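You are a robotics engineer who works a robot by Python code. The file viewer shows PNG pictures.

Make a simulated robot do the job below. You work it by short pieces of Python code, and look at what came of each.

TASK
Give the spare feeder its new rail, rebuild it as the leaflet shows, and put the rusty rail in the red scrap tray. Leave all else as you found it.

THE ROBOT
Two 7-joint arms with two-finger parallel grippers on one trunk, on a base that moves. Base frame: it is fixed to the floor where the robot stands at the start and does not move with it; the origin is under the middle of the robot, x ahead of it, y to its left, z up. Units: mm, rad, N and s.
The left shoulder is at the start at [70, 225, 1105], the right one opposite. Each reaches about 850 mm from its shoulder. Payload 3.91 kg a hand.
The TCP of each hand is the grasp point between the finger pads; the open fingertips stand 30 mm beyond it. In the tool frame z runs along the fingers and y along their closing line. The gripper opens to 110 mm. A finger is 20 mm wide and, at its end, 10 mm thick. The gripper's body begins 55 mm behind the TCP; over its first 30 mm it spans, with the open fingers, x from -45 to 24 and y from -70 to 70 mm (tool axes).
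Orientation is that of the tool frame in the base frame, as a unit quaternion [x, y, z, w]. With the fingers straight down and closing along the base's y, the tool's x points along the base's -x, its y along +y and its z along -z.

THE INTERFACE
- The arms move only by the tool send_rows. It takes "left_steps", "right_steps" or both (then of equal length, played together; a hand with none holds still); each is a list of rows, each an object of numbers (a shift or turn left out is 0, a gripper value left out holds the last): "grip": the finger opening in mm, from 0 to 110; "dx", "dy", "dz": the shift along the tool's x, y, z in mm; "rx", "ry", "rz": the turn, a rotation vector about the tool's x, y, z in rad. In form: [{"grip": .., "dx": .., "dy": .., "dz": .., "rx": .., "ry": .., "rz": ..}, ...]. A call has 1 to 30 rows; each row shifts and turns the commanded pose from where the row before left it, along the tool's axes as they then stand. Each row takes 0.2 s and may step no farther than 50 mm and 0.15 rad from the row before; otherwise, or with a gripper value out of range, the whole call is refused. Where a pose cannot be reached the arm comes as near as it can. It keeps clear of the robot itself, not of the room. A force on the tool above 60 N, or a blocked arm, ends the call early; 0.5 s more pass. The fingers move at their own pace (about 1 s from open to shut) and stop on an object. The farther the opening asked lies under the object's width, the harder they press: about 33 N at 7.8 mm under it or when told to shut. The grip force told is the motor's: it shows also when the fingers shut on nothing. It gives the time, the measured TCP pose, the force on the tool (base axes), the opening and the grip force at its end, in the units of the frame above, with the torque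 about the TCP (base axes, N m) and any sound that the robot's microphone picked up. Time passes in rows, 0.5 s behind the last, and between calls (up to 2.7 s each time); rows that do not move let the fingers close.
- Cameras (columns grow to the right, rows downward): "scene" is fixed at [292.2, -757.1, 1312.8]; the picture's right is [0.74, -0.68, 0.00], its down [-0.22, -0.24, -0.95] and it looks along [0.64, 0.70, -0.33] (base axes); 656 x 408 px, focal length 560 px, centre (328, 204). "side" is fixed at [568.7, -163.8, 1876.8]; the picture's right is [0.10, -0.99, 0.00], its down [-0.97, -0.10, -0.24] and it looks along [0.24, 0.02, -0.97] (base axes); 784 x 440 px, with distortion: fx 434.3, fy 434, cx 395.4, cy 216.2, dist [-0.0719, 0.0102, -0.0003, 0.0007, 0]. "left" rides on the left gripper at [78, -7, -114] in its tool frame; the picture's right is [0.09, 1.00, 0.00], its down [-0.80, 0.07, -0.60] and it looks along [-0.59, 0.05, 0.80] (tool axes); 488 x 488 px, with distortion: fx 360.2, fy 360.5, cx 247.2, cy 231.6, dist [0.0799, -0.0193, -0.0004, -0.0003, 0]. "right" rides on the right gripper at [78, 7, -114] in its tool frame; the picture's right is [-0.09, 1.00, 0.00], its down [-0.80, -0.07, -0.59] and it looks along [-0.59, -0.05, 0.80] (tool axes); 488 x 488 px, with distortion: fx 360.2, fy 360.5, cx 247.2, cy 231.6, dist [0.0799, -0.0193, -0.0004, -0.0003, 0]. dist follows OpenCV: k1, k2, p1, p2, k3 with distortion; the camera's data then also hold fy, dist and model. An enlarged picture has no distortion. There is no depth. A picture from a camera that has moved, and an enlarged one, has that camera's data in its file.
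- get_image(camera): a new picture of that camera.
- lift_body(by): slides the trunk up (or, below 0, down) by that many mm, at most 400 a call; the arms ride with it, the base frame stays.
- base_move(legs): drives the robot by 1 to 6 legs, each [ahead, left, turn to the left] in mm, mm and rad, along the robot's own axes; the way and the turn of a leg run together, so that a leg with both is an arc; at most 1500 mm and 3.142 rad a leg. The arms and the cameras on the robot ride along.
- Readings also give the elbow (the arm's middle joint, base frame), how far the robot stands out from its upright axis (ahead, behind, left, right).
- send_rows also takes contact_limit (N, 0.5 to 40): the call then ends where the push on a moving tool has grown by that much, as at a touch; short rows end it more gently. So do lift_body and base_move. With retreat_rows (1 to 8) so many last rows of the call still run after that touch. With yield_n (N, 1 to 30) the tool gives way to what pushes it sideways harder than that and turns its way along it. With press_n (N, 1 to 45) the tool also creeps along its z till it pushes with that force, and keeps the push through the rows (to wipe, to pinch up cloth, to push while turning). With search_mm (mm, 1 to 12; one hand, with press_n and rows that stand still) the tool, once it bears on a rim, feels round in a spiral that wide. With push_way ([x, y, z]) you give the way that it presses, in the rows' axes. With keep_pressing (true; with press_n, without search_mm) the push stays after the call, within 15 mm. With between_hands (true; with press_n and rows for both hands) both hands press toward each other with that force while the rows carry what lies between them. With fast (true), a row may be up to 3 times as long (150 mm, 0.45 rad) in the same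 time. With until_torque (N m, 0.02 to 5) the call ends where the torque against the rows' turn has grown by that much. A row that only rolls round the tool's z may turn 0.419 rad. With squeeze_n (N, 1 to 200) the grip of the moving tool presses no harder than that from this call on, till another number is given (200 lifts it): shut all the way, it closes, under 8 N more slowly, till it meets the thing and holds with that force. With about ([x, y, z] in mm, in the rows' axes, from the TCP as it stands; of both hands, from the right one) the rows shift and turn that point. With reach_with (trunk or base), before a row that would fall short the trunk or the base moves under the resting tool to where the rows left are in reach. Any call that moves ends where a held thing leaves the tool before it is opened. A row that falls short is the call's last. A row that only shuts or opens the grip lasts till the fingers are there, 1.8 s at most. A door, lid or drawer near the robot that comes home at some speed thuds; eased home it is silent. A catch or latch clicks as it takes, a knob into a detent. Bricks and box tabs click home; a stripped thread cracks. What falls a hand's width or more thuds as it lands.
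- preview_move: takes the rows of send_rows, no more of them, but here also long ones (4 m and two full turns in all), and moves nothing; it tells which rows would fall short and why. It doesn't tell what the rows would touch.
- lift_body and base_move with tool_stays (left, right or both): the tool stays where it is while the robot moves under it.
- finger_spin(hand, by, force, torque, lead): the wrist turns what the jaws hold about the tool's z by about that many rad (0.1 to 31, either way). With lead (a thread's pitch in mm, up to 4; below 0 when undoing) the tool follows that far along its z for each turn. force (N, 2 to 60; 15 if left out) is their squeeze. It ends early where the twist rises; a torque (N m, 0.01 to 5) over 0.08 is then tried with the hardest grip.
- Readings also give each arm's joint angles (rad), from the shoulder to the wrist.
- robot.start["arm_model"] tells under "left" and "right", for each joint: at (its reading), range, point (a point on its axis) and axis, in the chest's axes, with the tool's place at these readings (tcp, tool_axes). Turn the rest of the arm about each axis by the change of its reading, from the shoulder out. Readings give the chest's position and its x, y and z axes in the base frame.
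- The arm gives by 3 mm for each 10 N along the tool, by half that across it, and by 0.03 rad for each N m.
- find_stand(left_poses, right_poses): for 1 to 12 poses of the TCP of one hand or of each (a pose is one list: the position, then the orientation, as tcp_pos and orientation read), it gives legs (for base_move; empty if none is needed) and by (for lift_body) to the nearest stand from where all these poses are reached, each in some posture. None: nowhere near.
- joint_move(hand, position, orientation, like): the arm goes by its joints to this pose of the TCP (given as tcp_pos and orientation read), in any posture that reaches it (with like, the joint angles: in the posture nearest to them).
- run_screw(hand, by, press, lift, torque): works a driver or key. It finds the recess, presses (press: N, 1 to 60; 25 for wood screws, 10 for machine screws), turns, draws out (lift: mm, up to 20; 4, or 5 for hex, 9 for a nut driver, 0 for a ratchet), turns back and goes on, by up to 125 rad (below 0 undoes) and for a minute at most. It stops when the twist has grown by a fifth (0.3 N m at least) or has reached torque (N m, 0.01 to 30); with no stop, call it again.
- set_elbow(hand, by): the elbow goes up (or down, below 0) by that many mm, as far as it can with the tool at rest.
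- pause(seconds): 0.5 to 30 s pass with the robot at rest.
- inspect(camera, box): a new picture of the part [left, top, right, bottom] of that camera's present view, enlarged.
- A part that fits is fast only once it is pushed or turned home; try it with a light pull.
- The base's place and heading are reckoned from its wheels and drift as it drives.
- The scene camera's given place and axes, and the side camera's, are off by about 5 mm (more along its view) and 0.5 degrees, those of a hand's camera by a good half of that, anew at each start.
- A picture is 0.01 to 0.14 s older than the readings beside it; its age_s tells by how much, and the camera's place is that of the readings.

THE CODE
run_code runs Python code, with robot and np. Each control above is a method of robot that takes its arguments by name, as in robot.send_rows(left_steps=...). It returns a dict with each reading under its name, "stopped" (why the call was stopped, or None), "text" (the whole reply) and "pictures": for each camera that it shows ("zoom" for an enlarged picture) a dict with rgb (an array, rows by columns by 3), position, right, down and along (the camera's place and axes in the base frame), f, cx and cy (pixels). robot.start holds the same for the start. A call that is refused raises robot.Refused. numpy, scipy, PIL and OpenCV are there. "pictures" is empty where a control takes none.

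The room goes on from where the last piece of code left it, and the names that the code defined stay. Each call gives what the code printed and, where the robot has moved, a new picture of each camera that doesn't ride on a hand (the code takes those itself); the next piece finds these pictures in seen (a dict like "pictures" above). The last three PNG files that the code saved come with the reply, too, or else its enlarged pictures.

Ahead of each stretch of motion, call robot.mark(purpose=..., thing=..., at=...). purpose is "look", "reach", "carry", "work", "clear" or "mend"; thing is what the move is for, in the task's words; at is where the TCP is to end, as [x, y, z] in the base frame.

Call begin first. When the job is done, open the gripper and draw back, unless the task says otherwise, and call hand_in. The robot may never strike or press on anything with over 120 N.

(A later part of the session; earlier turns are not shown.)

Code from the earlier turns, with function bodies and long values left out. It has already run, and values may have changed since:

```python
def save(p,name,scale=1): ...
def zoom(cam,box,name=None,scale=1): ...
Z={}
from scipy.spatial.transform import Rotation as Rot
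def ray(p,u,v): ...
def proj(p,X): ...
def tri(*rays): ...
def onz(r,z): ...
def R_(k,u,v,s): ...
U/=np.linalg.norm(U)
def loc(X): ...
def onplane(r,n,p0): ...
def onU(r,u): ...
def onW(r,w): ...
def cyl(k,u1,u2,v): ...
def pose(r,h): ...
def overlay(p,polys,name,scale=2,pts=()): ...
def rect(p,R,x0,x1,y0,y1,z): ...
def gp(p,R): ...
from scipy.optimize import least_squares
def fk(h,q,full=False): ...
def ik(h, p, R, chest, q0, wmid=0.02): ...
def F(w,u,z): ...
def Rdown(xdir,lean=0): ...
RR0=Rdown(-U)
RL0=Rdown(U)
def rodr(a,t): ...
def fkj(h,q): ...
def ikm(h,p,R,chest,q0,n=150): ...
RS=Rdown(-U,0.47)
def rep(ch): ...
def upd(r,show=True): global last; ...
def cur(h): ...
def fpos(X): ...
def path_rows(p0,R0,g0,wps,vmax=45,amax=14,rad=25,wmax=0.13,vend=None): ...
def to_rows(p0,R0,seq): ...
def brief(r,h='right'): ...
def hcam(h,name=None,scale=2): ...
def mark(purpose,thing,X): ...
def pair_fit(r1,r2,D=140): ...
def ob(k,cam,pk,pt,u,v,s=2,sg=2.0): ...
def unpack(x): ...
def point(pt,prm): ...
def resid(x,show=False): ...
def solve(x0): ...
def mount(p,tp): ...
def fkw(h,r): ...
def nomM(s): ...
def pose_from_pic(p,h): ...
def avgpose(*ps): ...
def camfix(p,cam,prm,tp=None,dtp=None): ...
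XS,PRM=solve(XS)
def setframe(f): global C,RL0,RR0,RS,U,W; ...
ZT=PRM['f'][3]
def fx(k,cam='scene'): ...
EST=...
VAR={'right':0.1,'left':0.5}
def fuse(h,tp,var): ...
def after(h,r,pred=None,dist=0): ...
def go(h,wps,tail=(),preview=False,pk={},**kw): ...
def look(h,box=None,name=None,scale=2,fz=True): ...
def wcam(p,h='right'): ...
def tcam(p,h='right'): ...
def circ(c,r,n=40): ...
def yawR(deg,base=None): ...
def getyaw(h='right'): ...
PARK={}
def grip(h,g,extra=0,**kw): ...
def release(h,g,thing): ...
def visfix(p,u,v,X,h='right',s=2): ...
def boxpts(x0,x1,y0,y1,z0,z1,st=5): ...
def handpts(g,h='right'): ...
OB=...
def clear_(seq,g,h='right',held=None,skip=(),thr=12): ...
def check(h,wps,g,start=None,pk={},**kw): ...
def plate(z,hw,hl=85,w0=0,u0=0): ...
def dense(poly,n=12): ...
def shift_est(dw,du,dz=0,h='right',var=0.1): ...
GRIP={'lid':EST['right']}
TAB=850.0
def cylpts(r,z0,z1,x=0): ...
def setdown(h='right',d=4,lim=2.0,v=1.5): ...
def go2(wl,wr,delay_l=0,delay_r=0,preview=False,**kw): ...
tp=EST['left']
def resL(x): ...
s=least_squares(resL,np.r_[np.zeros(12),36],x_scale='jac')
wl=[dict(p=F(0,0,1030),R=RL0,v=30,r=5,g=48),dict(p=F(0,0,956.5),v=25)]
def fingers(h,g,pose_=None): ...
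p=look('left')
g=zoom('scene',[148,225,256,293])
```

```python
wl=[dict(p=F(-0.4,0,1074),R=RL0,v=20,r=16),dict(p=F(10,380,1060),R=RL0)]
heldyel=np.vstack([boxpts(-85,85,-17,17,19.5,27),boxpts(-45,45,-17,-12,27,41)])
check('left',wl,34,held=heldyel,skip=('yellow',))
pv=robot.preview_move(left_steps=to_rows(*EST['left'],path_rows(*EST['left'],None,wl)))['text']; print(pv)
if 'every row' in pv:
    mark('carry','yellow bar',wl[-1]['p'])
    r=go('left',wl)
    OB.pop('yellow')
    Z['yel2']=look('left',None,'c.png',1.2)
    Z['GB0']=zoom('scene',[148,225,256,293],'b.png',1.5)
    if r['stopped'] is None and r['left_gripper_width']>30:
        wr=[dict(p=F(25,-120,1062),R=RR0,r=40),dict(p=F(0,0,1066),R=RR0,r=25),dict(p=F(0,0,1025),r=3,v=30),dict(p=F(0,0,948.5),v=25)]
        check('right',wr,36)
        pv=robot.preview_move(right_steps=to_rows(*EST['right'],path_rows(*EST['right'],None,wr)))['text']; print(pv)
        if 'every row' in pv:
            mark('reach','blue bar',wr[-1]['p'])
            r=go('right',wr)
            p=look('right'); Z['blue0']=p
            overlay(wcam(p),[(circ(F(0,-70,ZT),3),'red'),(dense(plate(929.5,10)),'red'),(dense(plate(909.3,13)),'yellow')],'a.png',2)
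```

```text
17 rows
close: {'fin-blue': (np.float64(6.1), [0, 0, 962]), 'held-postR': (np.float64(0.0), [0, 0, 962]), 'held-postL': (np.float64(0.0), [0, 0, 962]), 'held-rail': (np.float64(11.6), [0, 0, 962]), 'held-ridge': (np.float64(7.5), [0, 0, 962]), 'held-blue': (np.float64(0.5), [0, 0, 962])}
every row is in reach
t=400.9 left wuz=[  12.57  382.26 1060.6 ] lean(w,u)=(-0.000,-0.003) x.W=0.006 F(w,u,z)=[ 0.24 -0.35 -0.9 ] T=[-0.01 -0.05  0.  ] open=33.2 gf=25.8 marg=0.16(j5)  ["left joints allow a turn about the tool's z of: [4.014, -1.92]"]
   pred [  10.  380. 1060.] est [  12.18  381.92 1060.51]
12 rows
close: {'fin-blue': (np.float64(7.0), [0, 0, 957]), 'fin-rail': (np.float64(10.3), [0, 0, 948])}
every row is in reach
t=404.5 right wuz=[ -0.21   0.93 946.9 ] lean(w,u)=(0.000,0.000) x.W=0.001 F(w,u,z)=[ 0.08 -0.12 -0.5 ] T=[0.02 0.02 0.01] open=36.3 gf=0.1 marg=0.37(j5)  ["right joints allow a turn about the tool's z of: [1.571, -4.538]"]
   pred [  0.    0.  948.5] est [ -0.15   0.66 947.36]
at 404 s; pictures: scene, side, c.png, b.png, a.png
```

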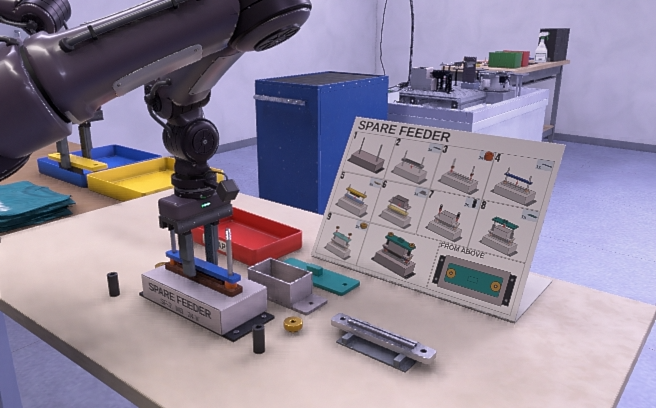

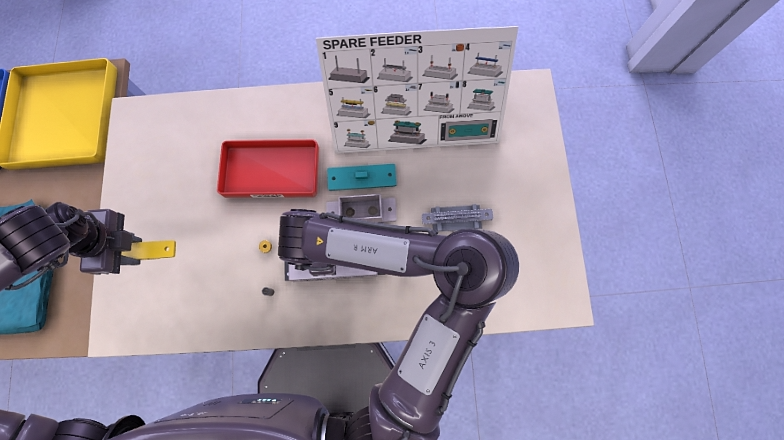

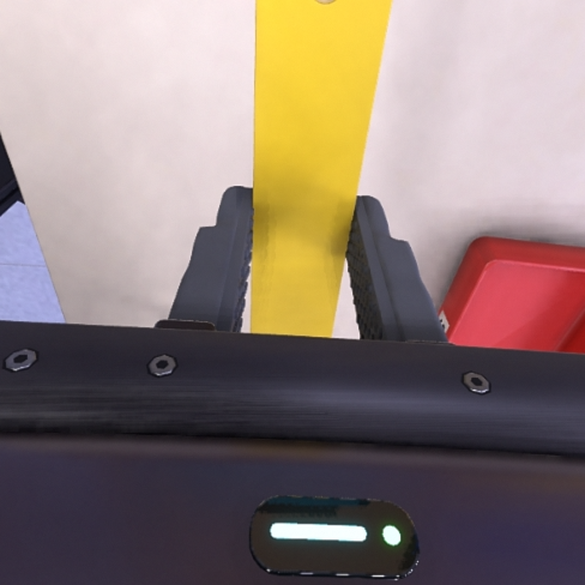

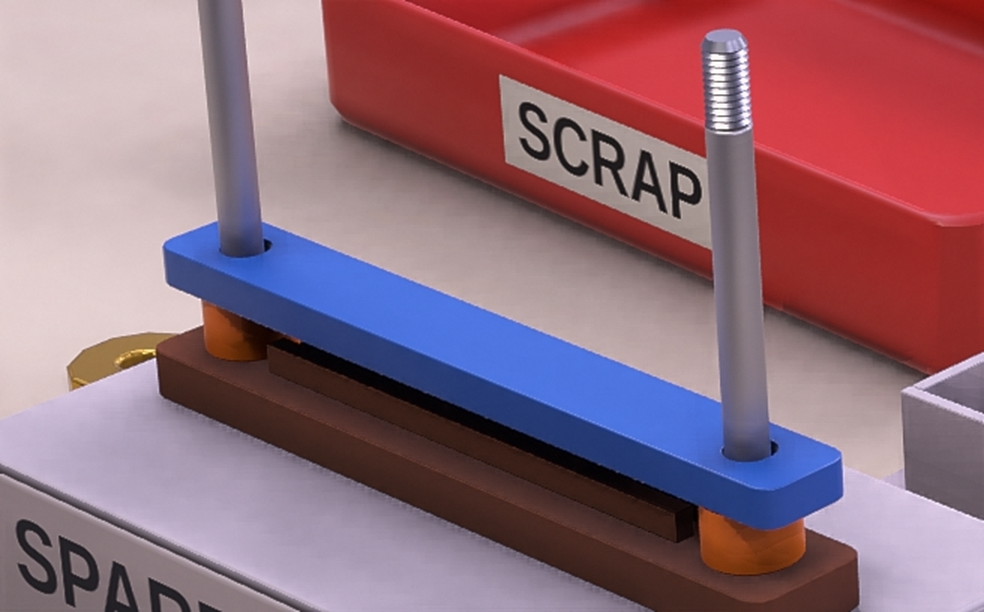

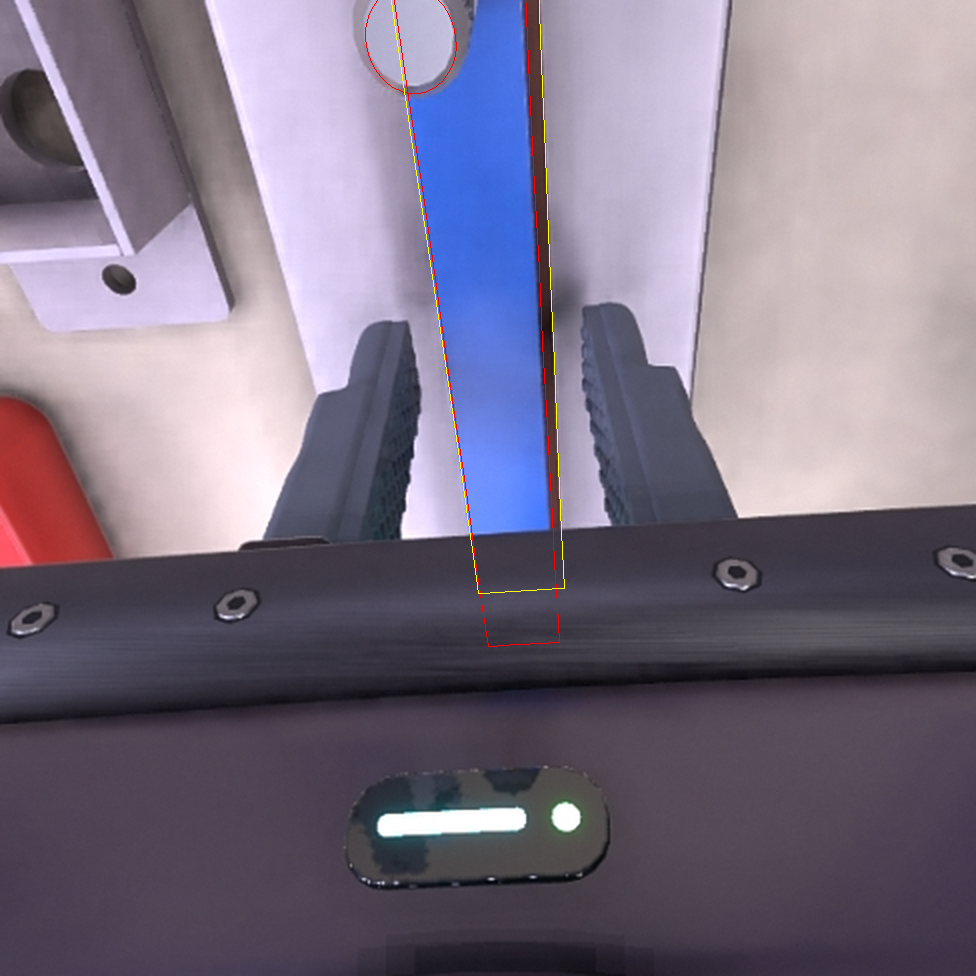

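```python
shift_est(0,0.2)
r=go('right',[dict(p=F(0.2,0,953),R=RR0,g=27,v=5)],tail=[{'grip':0},{}],squeeze_n=28); GRIP['blue']=EST['right']
p=look('right'); Z['blue1']=p
overlay(wcam(p),[(circ(F(0,-70,ZT),3),'red'),(dense(plate(929.5,10)),'red')],'a.png',2)
g=zoom('scene',[148,225,256,293]); Z['blueG']=g; overlay(fx(g),fingers('right',19.3),'b.png',2)
wps=[dict(p=F(0.2,0,1060),R=RR0,v=20,r=14),dict(p=F(105,115,1052),r=45),dict(p=F(105,115,900),r=8),dict(p=F(105,115,TAB+31.5+1.5),v=10)]
heldblue=boxpts(-85,85,-10,10,23.5,31.5)
check('right',wps,20,held=heldblue,skip=('blue',))
pv=robot.preview_move(right_steps=to_rows(*EST['right'],path_rows(*EST['right'],None,wps)))['text']; print(pv)
```

```text
t=406.0 right wuz=[  0.02  -0.13 954.1 ] lean(w,u)=(-0.003,0.000) x.W=0.001 F(w,u,z)=[0.31 0.05 1.7 ] T=[-0.04 -0.01  0.01] open=19.3 gf=25.9 marg=0.35(j5)  ["right joints allow a turn about the tool's z of: [1.571, -4.538]"]
   pred [  0.2  -0.  953. ] est [  0.17  -0.02 953.17]
16 rows
close: {'held-postR': (np.float64(0.0), [0, 0, 958]), 'held-postL': (np.float64(0.0), [0, 0, 958]), 'held-ridge': (np.float64(11.0), [0, 0, 958]), 'held-spR': (np.float64(5.0), [0, 0, 958]), 'held-spL': (np.float64(5.0), [0, 0, 958]), 'fin-table': (np.float64(2.7), [104, 115, 883]), 'held-table': (np.float64(1.2), [104, 115, 883])}
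every row is in reach
at 406 s; pictures: scene, side, a.png, b.png
```

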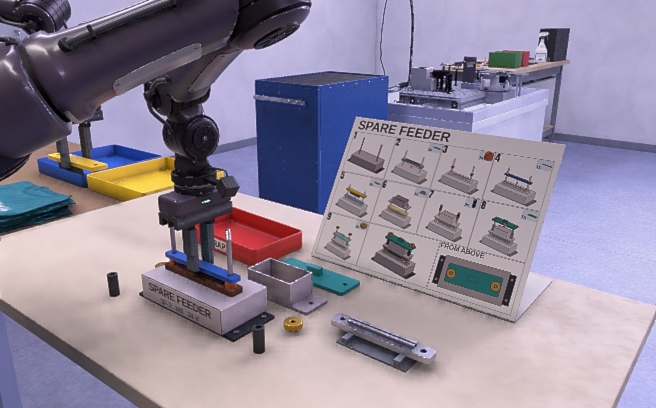

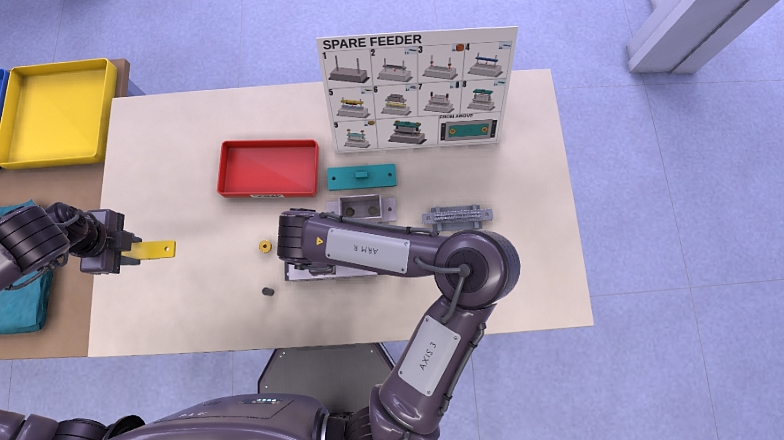

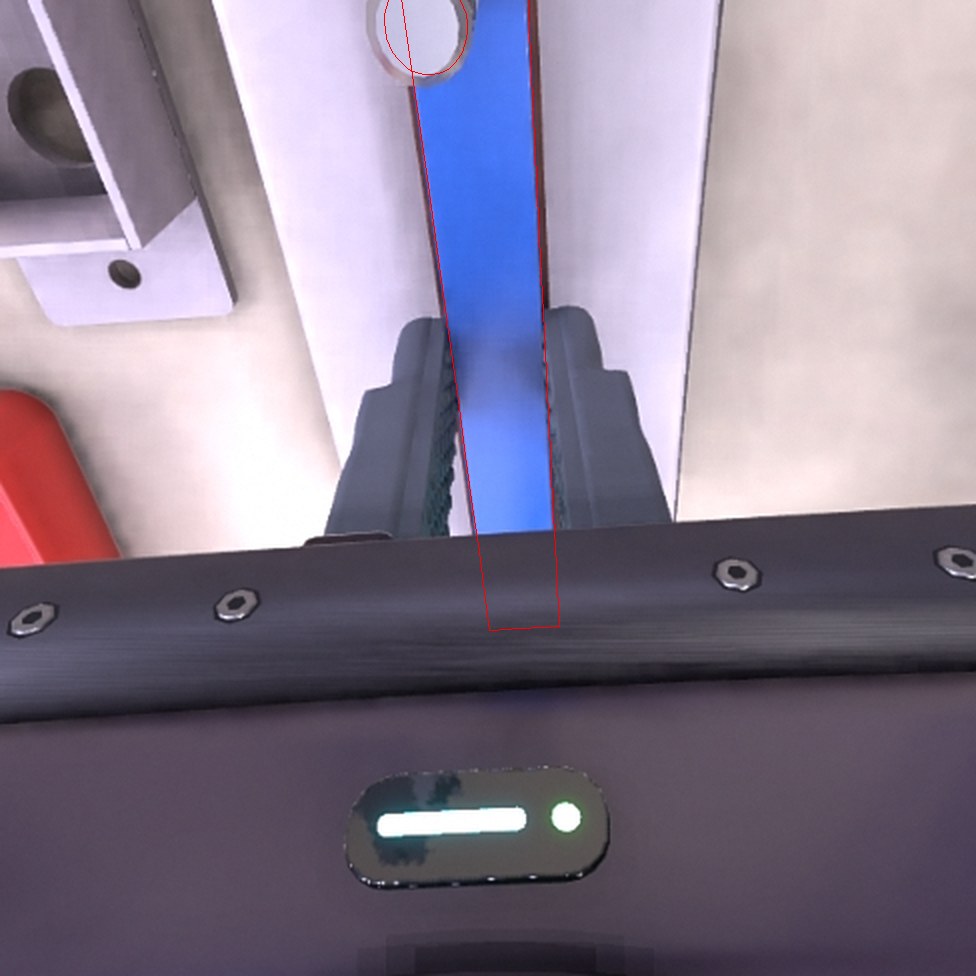

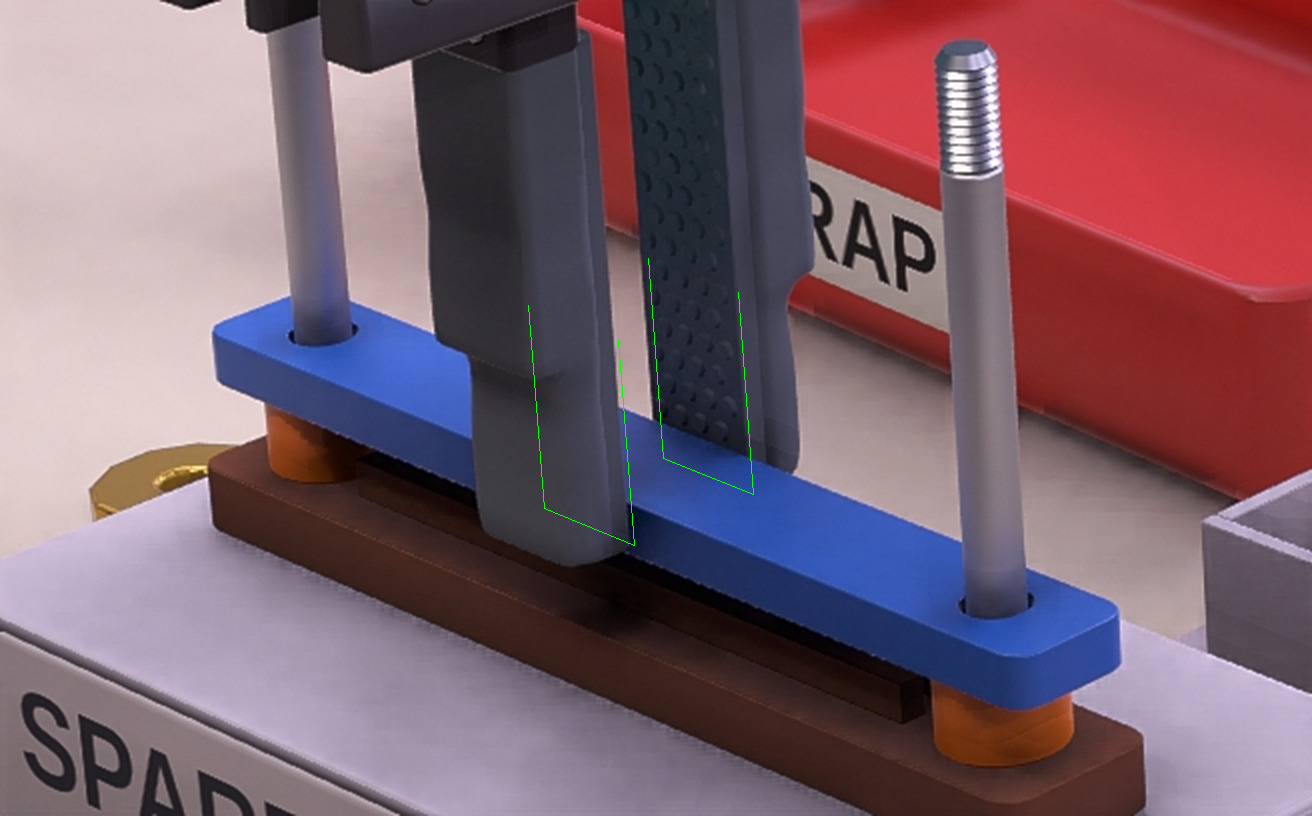

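```python
wps[-1]['p']=F(105,115,TAB+31+2)
mark('carry','blue bar',F(105,115,TAB+31))
r=go('right',wps)
r=setdown(d=6,lim=2.5)
p=look('right',None,'a.png',1.2); Z['bluepark']=p
Z['GS0']=zoom('scene',[148,225,256,293],'b.png',2)
```

```text
t=409.8 right wuz=[104.28 115.51 882.5 ] lean(w,u)=(-0.004,-0.001) x.W=0.001 F(w,u,z)=[ 0.61  0.61 -1.5 ] T=[-0.02 -0.01 -0.04] open=19.3 gf=25.6 marg=0.38(j3)  ["right joints allow a turn about the tool's z of: [1.92, -4.538]"]
   pred [105. 115. 883.] est [104.6  115.28 882.73]
setdown [104.55 115.35 880.9 ] [-1.1, 0.5, -0.9] stopped in row 3 (right hand): the force
at 411 s; pictures: scene, side, a.png, b.png
```

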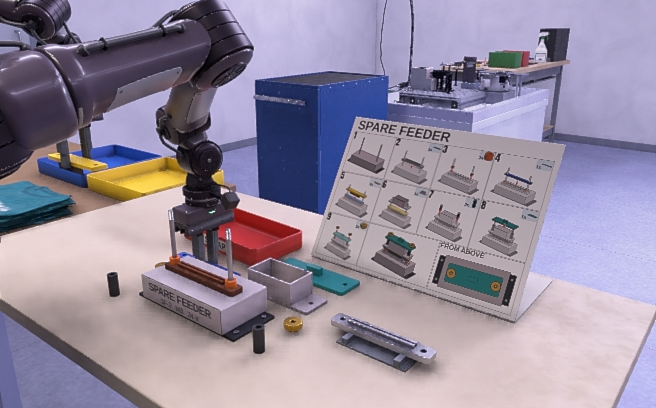

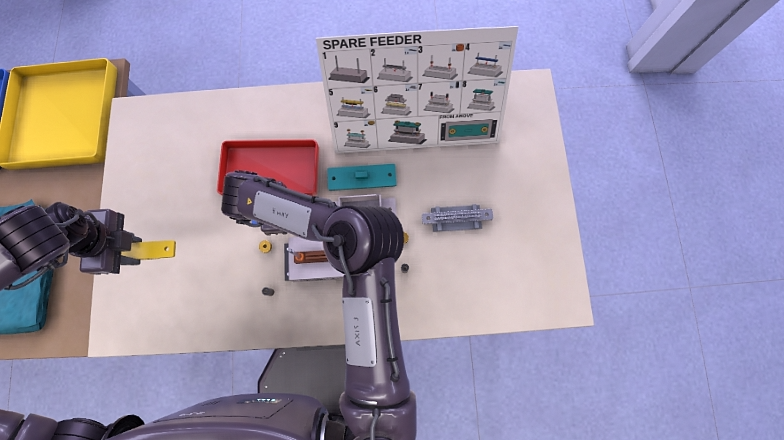

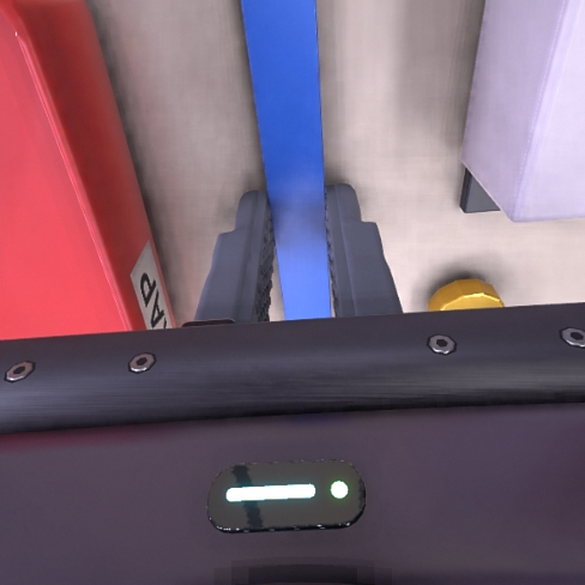

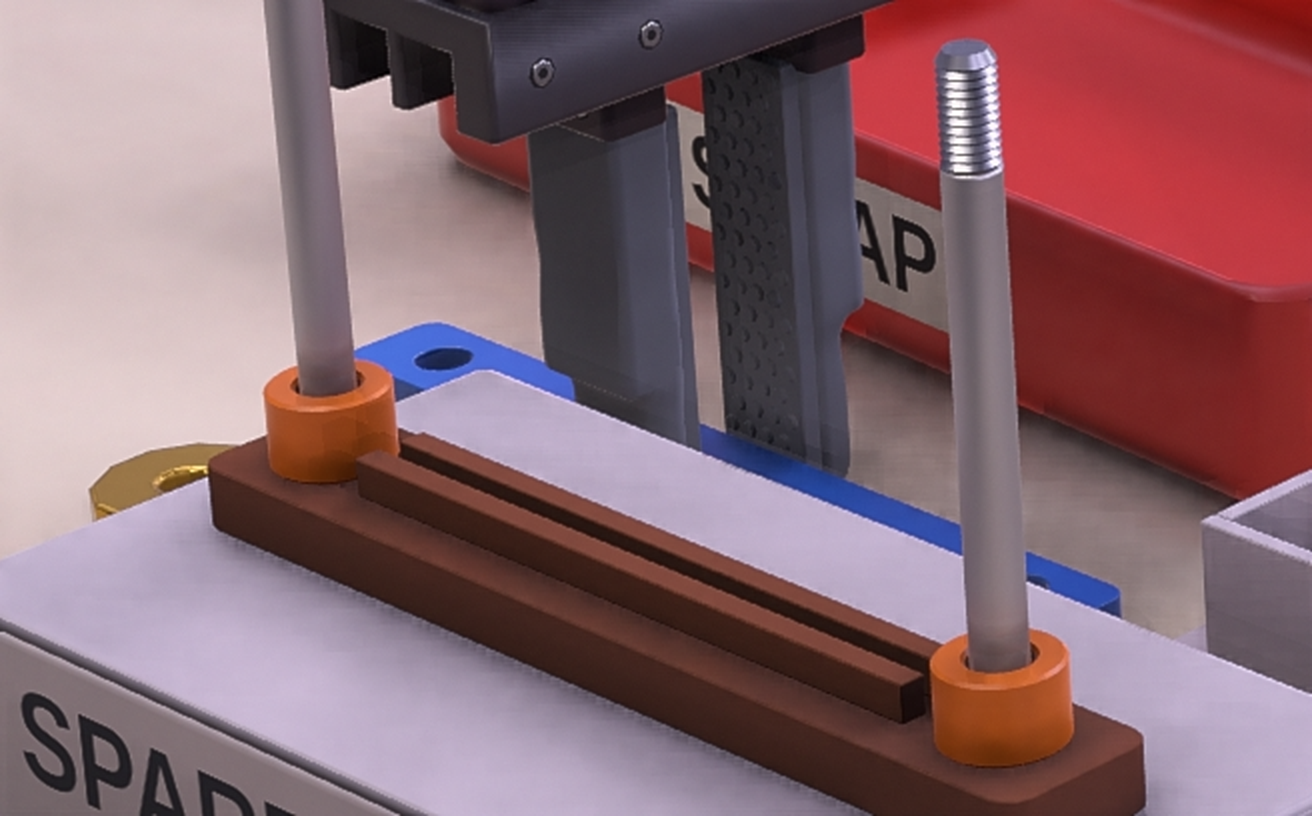

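```python
PARK['blue']=EST['right']; l=loc(EST['right'][0])
release('right',33,'blue bar')
Z['bluepark2']=look('right')
OB.pop('blue'); OB['bluep']=(94,115,30,201,850,858)
ANC=np.array([-3,0,30.])
def SP(w,u,z): return F(w,u,z)-RS.apply(ANC)
wps=[dict(p=F(l[0],l[1],925),R=RR0,r=12),dict(p=F(80,110,1045),R=Rdown(-U,0.2),r=40),dict(p=SP(0,70,1032),R=RS,r=22),dict(p=SP(0,70,1000),r=3,v=30),dict(p=SP(0,70,930),v=25,r=2),dict(p=SP(0,70,916),v=10)]
check('right',wps,33,skip=('bluep',))
pv=robot.preview_move(right_steps=to_rows(*EST['right'],path_rows(*EST['right'],None,wps)))['text']; print(pv)
if 'every row' in pv:
    mark('reach','left orange spacer',SP(0,70,914))
    r=go('right',wps)
    p=look('right',[160,120,340,290]); Z['spL0']=p
    overlay(wcam(p),[(circ(F(0,70,ZT),3),'red'),(circ(F(0,70,921.4),9),'red')],'a.png',2)
    look('right',None,'c.png',1.2)
    g=zoom('scene',[130,195,230,275]); overlay(fx(g),fingers('right',33),'b.png',2)
```

```text
t=411.4 right wuz=[105.12 116.88 879.9 ] lean(w,u)=(-0.006,-0.002) x.W=0.001 F(w,u,z)=[-0.21 -0.06 -0.7 ] T=[ 0.   -0.03  0.03] open=33.3 gf=0.1 marg=0.38(j3)  ["right joints allow a turn about the tool's z of: [1.92, -4.538]"]
   pred [104.48 115.44 881.  ] est [104.63 115.79 880.73]
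13 rows
close: {'fin-table': (np.float64(6.0), [104, 115, 886]), 'fin-spL': (np.float64(7.5), [0, 80, 948]), 'body-postL': (np.float64(10.4), [0, 80, 944]), 'fin-rail': (np.float64(4.8), [0, 80, 944])}
every row is in reach
t=414.4 right wuz=[ -0.15  81.68 943.5 ] lean(w,u)=(0.000,-0.450) x.W=0.000 F(w,u,z)=[-0.03  0.41 -0.5 ] T=[-0.03  0.01  0.03] open=33.3 gf=0.0 marg=0.19(j2)  ["right joints allow a turn about the tool's z of: [1.396, -0.873]"]
   pred [ -0.    80.91 944.11] est [ -0.07  81.26 943.83]
at 414 s; pictures: scene, side, a.png, c.png, b.png
```

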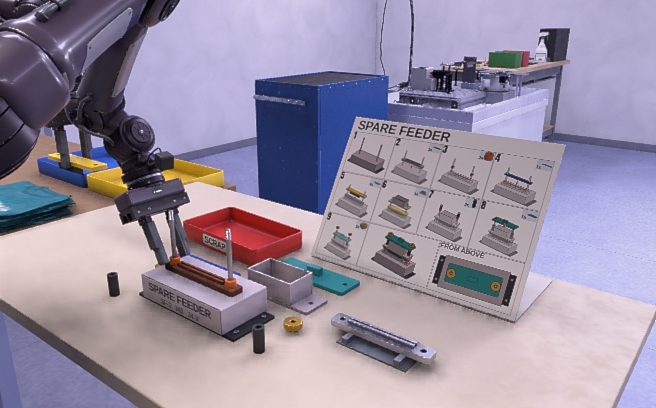

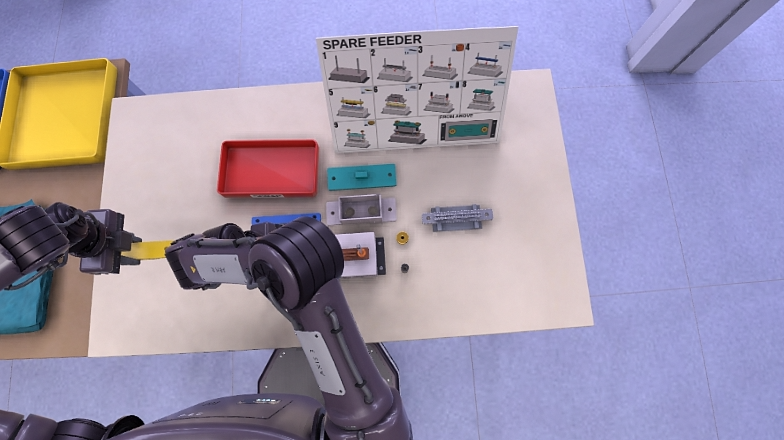

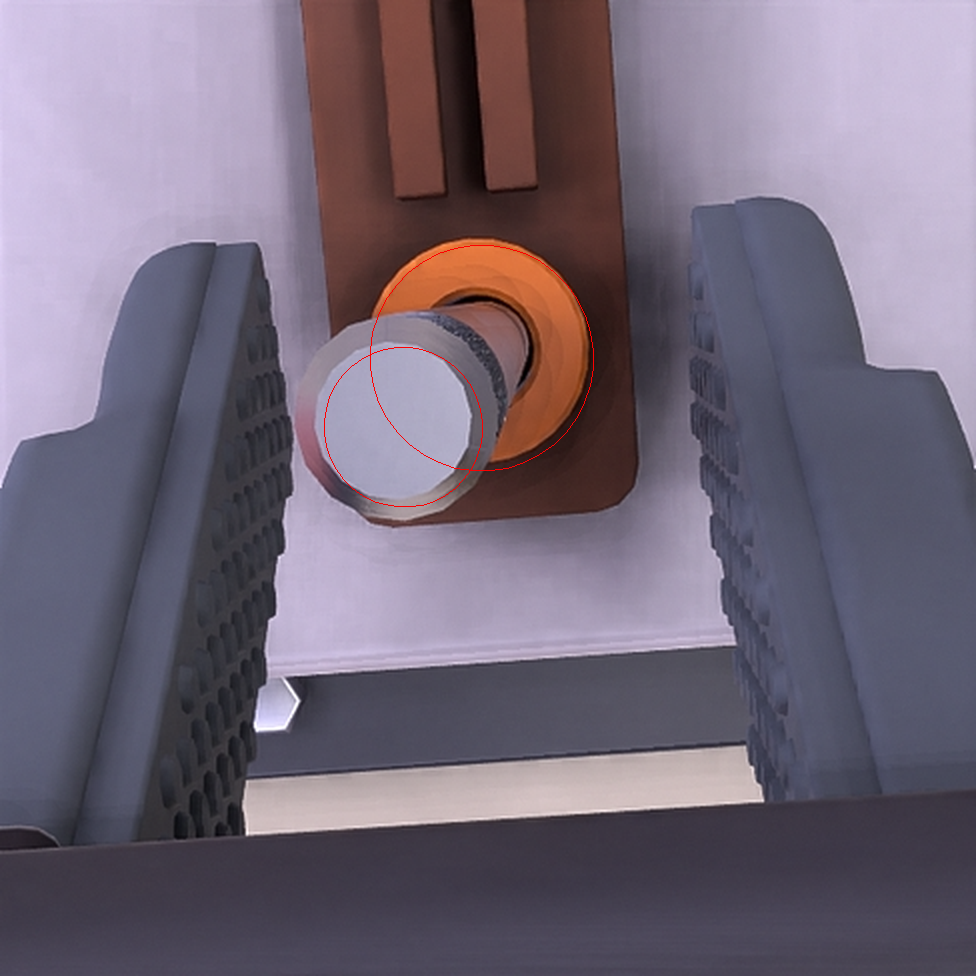

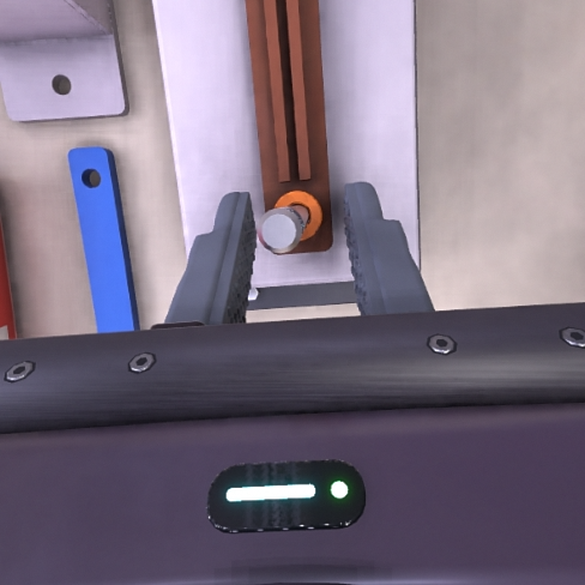

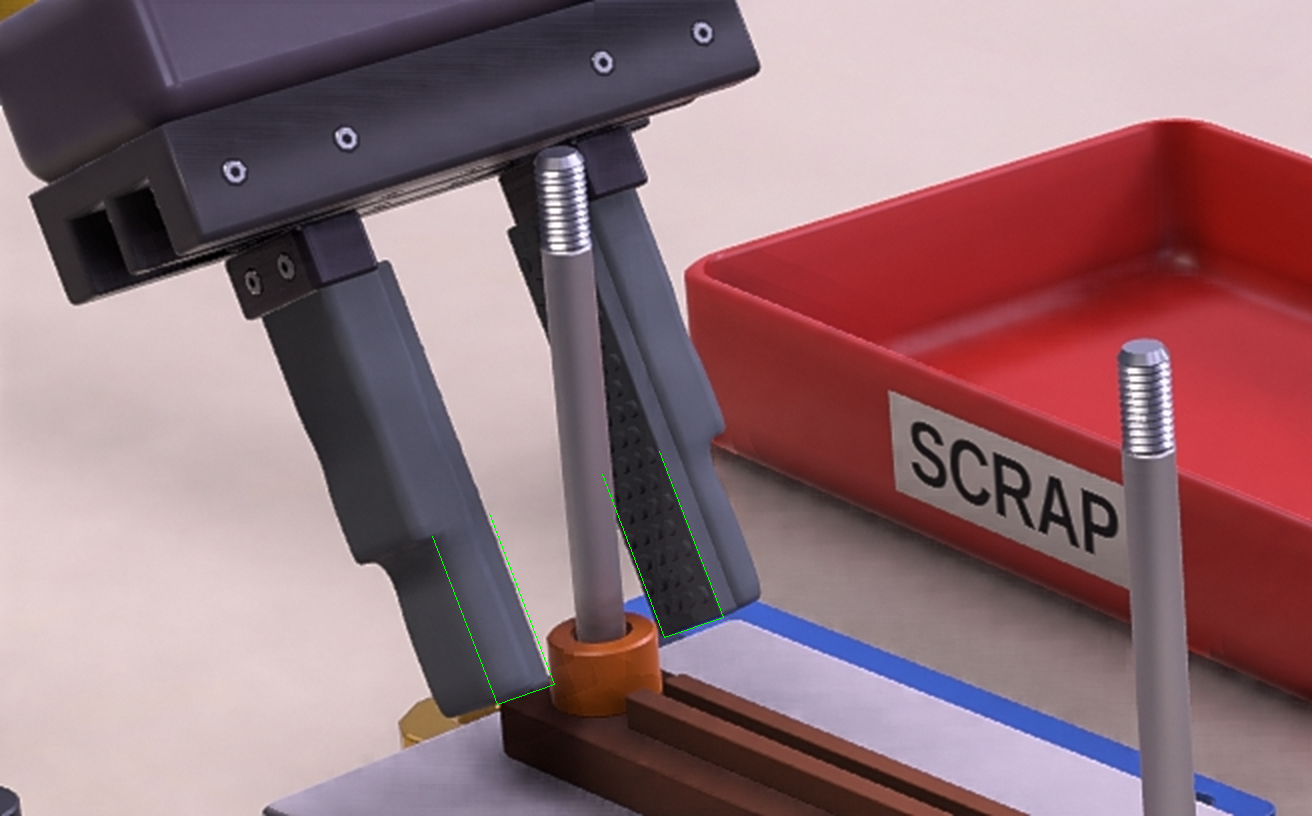

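```python
shift_est(-0.2,0.4)
r=go('right',[dict(p=SP(0,70,913.9),R=RS,g=25,v=4)],tail=[{'grip':0},{}],squeeze_n=18); GRIP['spL']=EST['right']
p=look('right',[160,120,340,290]); Z['spL1']=p
overlay(wcam(p),[(circ(F(0,70,ZT),3),'red'),(circ(F(0,70,921.4),9),'red')],'a.png',1.5)
g=zoom('scene',[150,230,220,285]); overlay(fx(g),fingers('right',17.3),'b.png',1.5)
heldsp=RS.inv().apply(np.array([[9*np.cos(a),9*np.sin(a),z] for a in np.linspace(0,6.28,16) for z in (-4.6,1,7.5)]))+ANC
wps=[dict(p=SP(0,70,1032),R=RS,v=20,r=13),dict(p=SP(-112,47,1020),r=45),dict(p=SP(-115,45,875),r=8),dict(p=SP(-115,45,TAB+4.6+2),v=10)]
check('right',wps,18,held=heldsp,skip=('spL',))
pv=robot.preview_move(right_steps=to_rows(*EST['right'],path_rows(*EST['right'],None,wps)))['text']; print(pv)
```

```text
t=415.9 right wuz=[  0.46  81.68 942.1 ] lean(w,u)=(0.004,-0.458) x.W=-0.008 F(w,u,z)=[ 0.08 -0.72  0.3 ] T=[-0.02 -0.01  0.02] open=17.2 gf=15.4 marg=0.18(j2)  ["right joints allow a turn about the tool's z of: [1.396, -0.698]"]
   pred [ -0.    80.91 942.01] est [  0.07  81.03 942.02]
16 rows
close: {'fin-postL': (np.float64(4.9), [0, 80, 947]), 'fin-rail': (np.float64(6.5), [0, 80, 947]), 'fin-ridge': (np.float64(9.2), [0, 80, 947]), 'body-postL': (np.float64(10.5), [0, 80, 947]), 'held-postL': (np.float64(3.2), [0, 80, 947]), 'held-rail': (np.float64(5.1), [0, 80, 947]), 'held-ridge': (np.float64(4.0), [0, 80, 947]), 'fin-table': (np.float64(3.1), [-114, 55, 884]), 'held-table': (np.float64(1.7), [-114, 55, 884])}
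every row is in reach
at 416 s; pictures: scene, side, a.png, b.png
```

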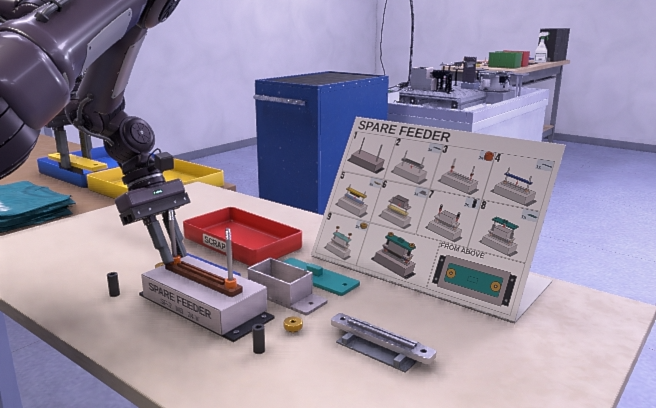

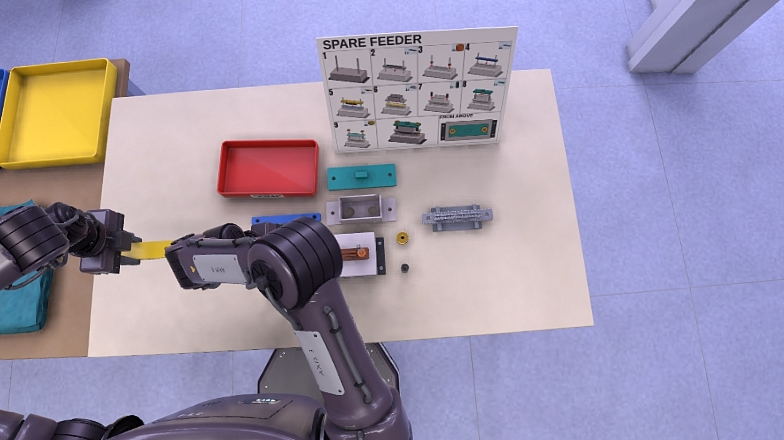

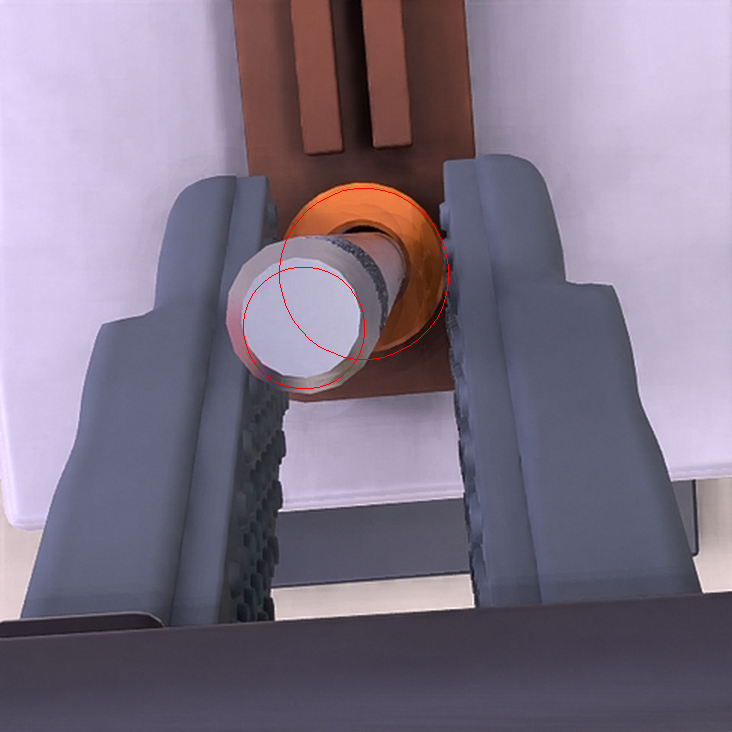

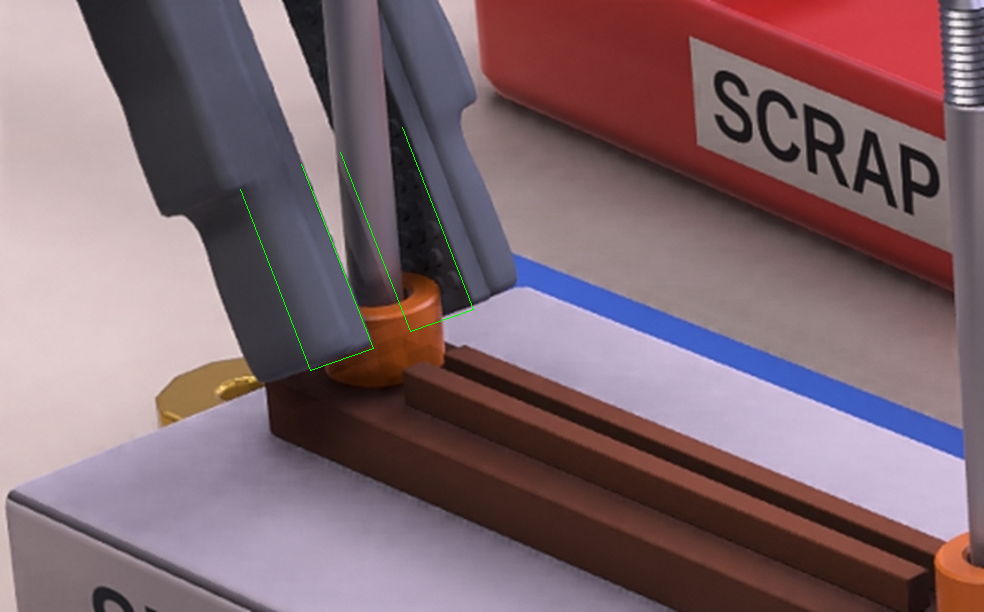

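```python
mark('carry','left orange spacer',SP(-115,45,TAB+4.6))
r=go('right',wps)
Z['spL2']=look('right',[160,120,340,290],'c.png',1.2)
r=setdown(d=6,lim=2.0)
p=look('right',[160,120,340,290],'a.png',1.2); Z['spLpark']=p
g=zoom('scene',[80,285,150,340],'b.png',1.5)
```

```text
t=419.5 right wuz=[-114.45   55.94  883.9 ] lean(w,u)=(0.007,-0.457) x.W=0.000 F(w,u,z)=[-0.03 -0.2  -0.5 ] T=[ 0.02 -0.01 -0.01] open=17.2 gf=15.6 marg=0.17(j2)  ["right joints allow a turn about the tool's z of: [1.047, -1.047]"]
   pred [-115.     55.91  884.71] est [-114.76   55.92  884.35]
setdown [-114.47   55.94  882.2 ] [-0.5, 0.0, 0.3] stopped in row 4 (right hand): the force
at 421 s; pictures: scene, side, c.png, a.png, b.png
```

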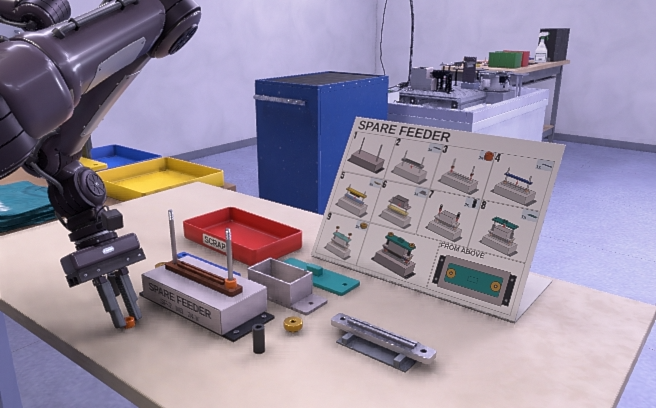

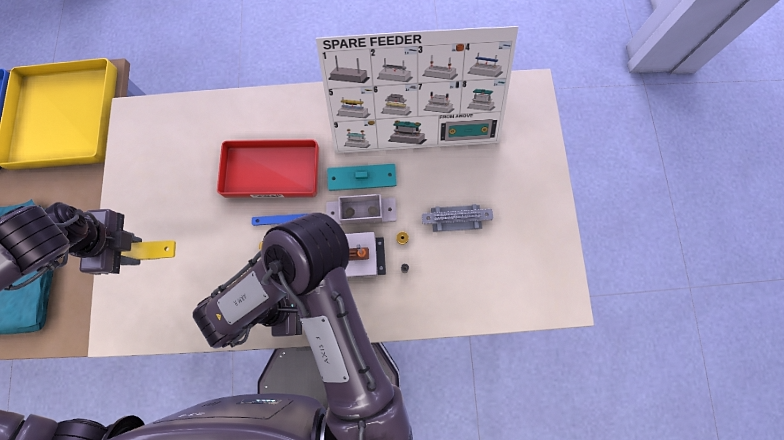

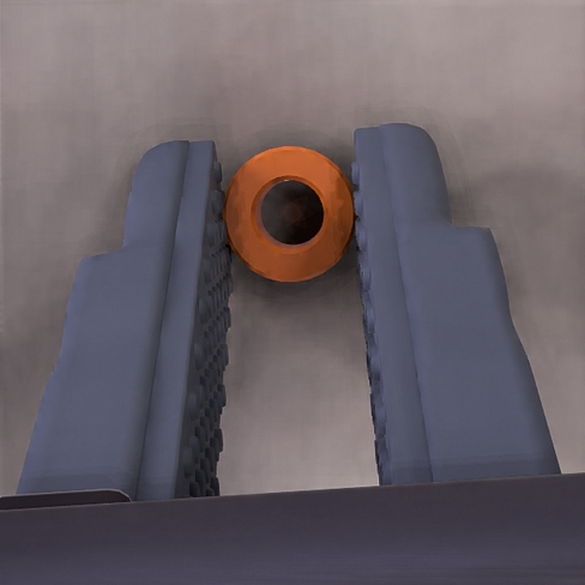

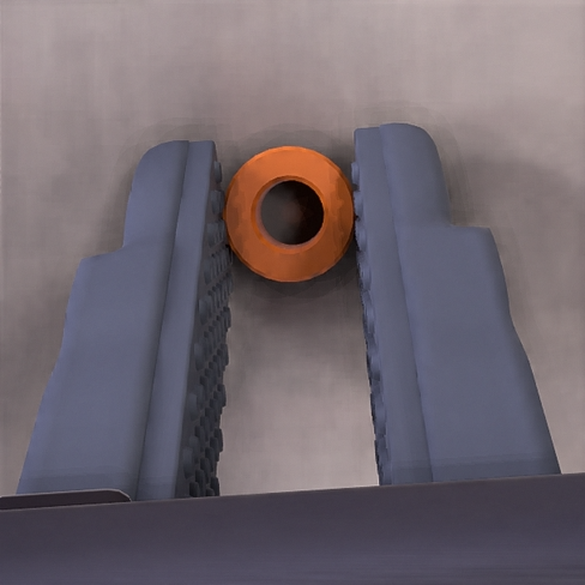

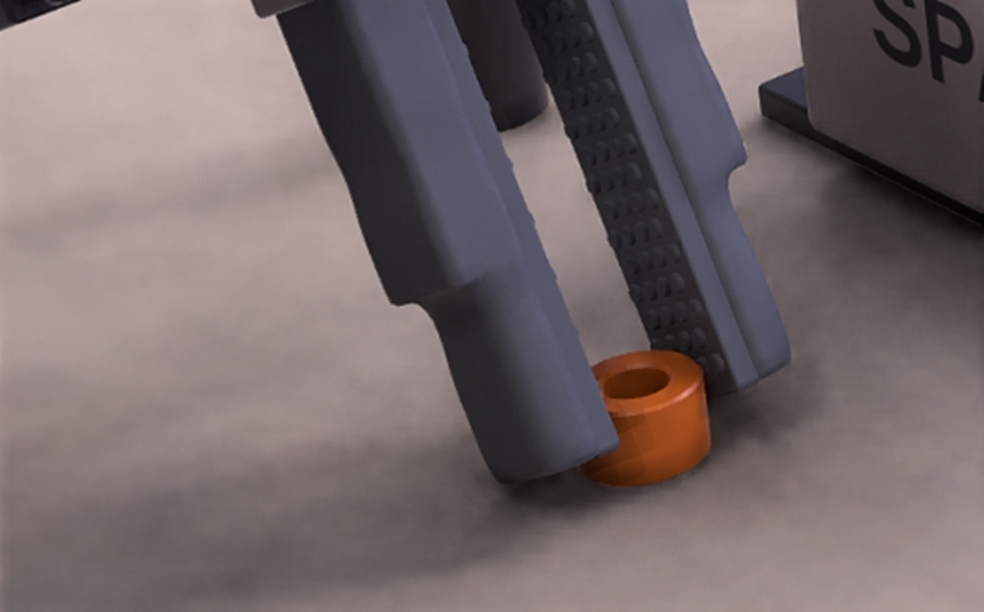

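```python
def anc(): return loc(EST['right'][0]+EST['right'][1].apply(ANC))
PARK['spL']=EST['right']; l=anc(); print(l)
release('right',32,'left orange spacer')
Z['spLpark2']=look('right',[160,120,340,290],'c.png',1.0)
OB.pop('spL'); OB['spLp']=(-124,-106,36,54,850,862)
wps=[dict(p=SP(l[0],l[1],885),R=RS,r=10),dict(p=SP(-100,-10,1020),r=45),dict(p=SP(0,-70,1034),R=RS,r=22),dict(p=SP(0,-70,1000),r=3,v=30),dict(p=SP(0,-70,930),v=25,r=2),dict(p=SP(0,-70,916),v=10)]
check('right',wps,32,skip=('spLp',),thr=25)
pv=robot.preview_move(right_steps=to_rows(*EST['right'],path_rows(*EST['right'],None,wps)))['text']; print(pv)
if 'every row' in pv:
    mark('reach','right orange spacer',SP(0,-70,914))
    r=go('right',wps)
    p=look('right',[160,120,340,290]); Z['spR0']=p
    overlay(wcam(p),[(circ(F(0,-70,ZT),3),'red'),(circ(F(0,-70,921.4),9),'red')],'a.png',2)
    g=zoom('scene',[150,195,270,305]); overlay(fx(g),fingers('right',32),'b.png',2)
```

```text
[-114.23   44.77  854.02]
t=421.7 right wuz=[-114.62   57.29  882.3 ] lean(w,u)=(0.004,-0.460) x.W=-0.000 F(w,u,z)=[ 0.33 -0.46  1.  ] T=[ 0.05  0.04 -0.01] open=32.4 gf=0.1 marg=0.20(j2)  ["right joints allow a turn about the tool's z of: [1.047, -1.396]"]
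   pred [-114.39   55.77  882.09] est [-114.44   56.08  882.13]
14 rows
close: {'fin-table': (np.float64(5.9), [-114, 55, 887]), 'fin-postR': (np.float64(12.0), [0, -59, 1019]), 'fin-spR': (np.float64(7.0), [0, -59, 952]), 'fin-rail': (np.float64(4.5), [0, -59, 944]), 'fin-ridge': (np.float64(11.1), [0, -59, 944]), 'body-postR': (np.float64(10.4), [0, -59, 944]), 'fin-base': (np.float64(12.8), [0, -59, 944])}
every row is in reach
t=425.1 right wuz=[  1.05 -59.15 943.3 ] lean(w,u)=(-0.005,-0.451) x.W=-0.005 F(w,u,z)=[ 0.15 -0.33  0.6 ] T=[ 0.02 -0.02  0.03] open=32.4 gf=0.1 marg=0.16(j3)  ["right joints allow a turn about the tool's z of: [1.396, -4.538]"]
   pred [  0.   -59.09 944.11] est [  0.59 -59.12 943.65]
at 425 s; pictures: scene, side, c.png, a.png, b.png
```

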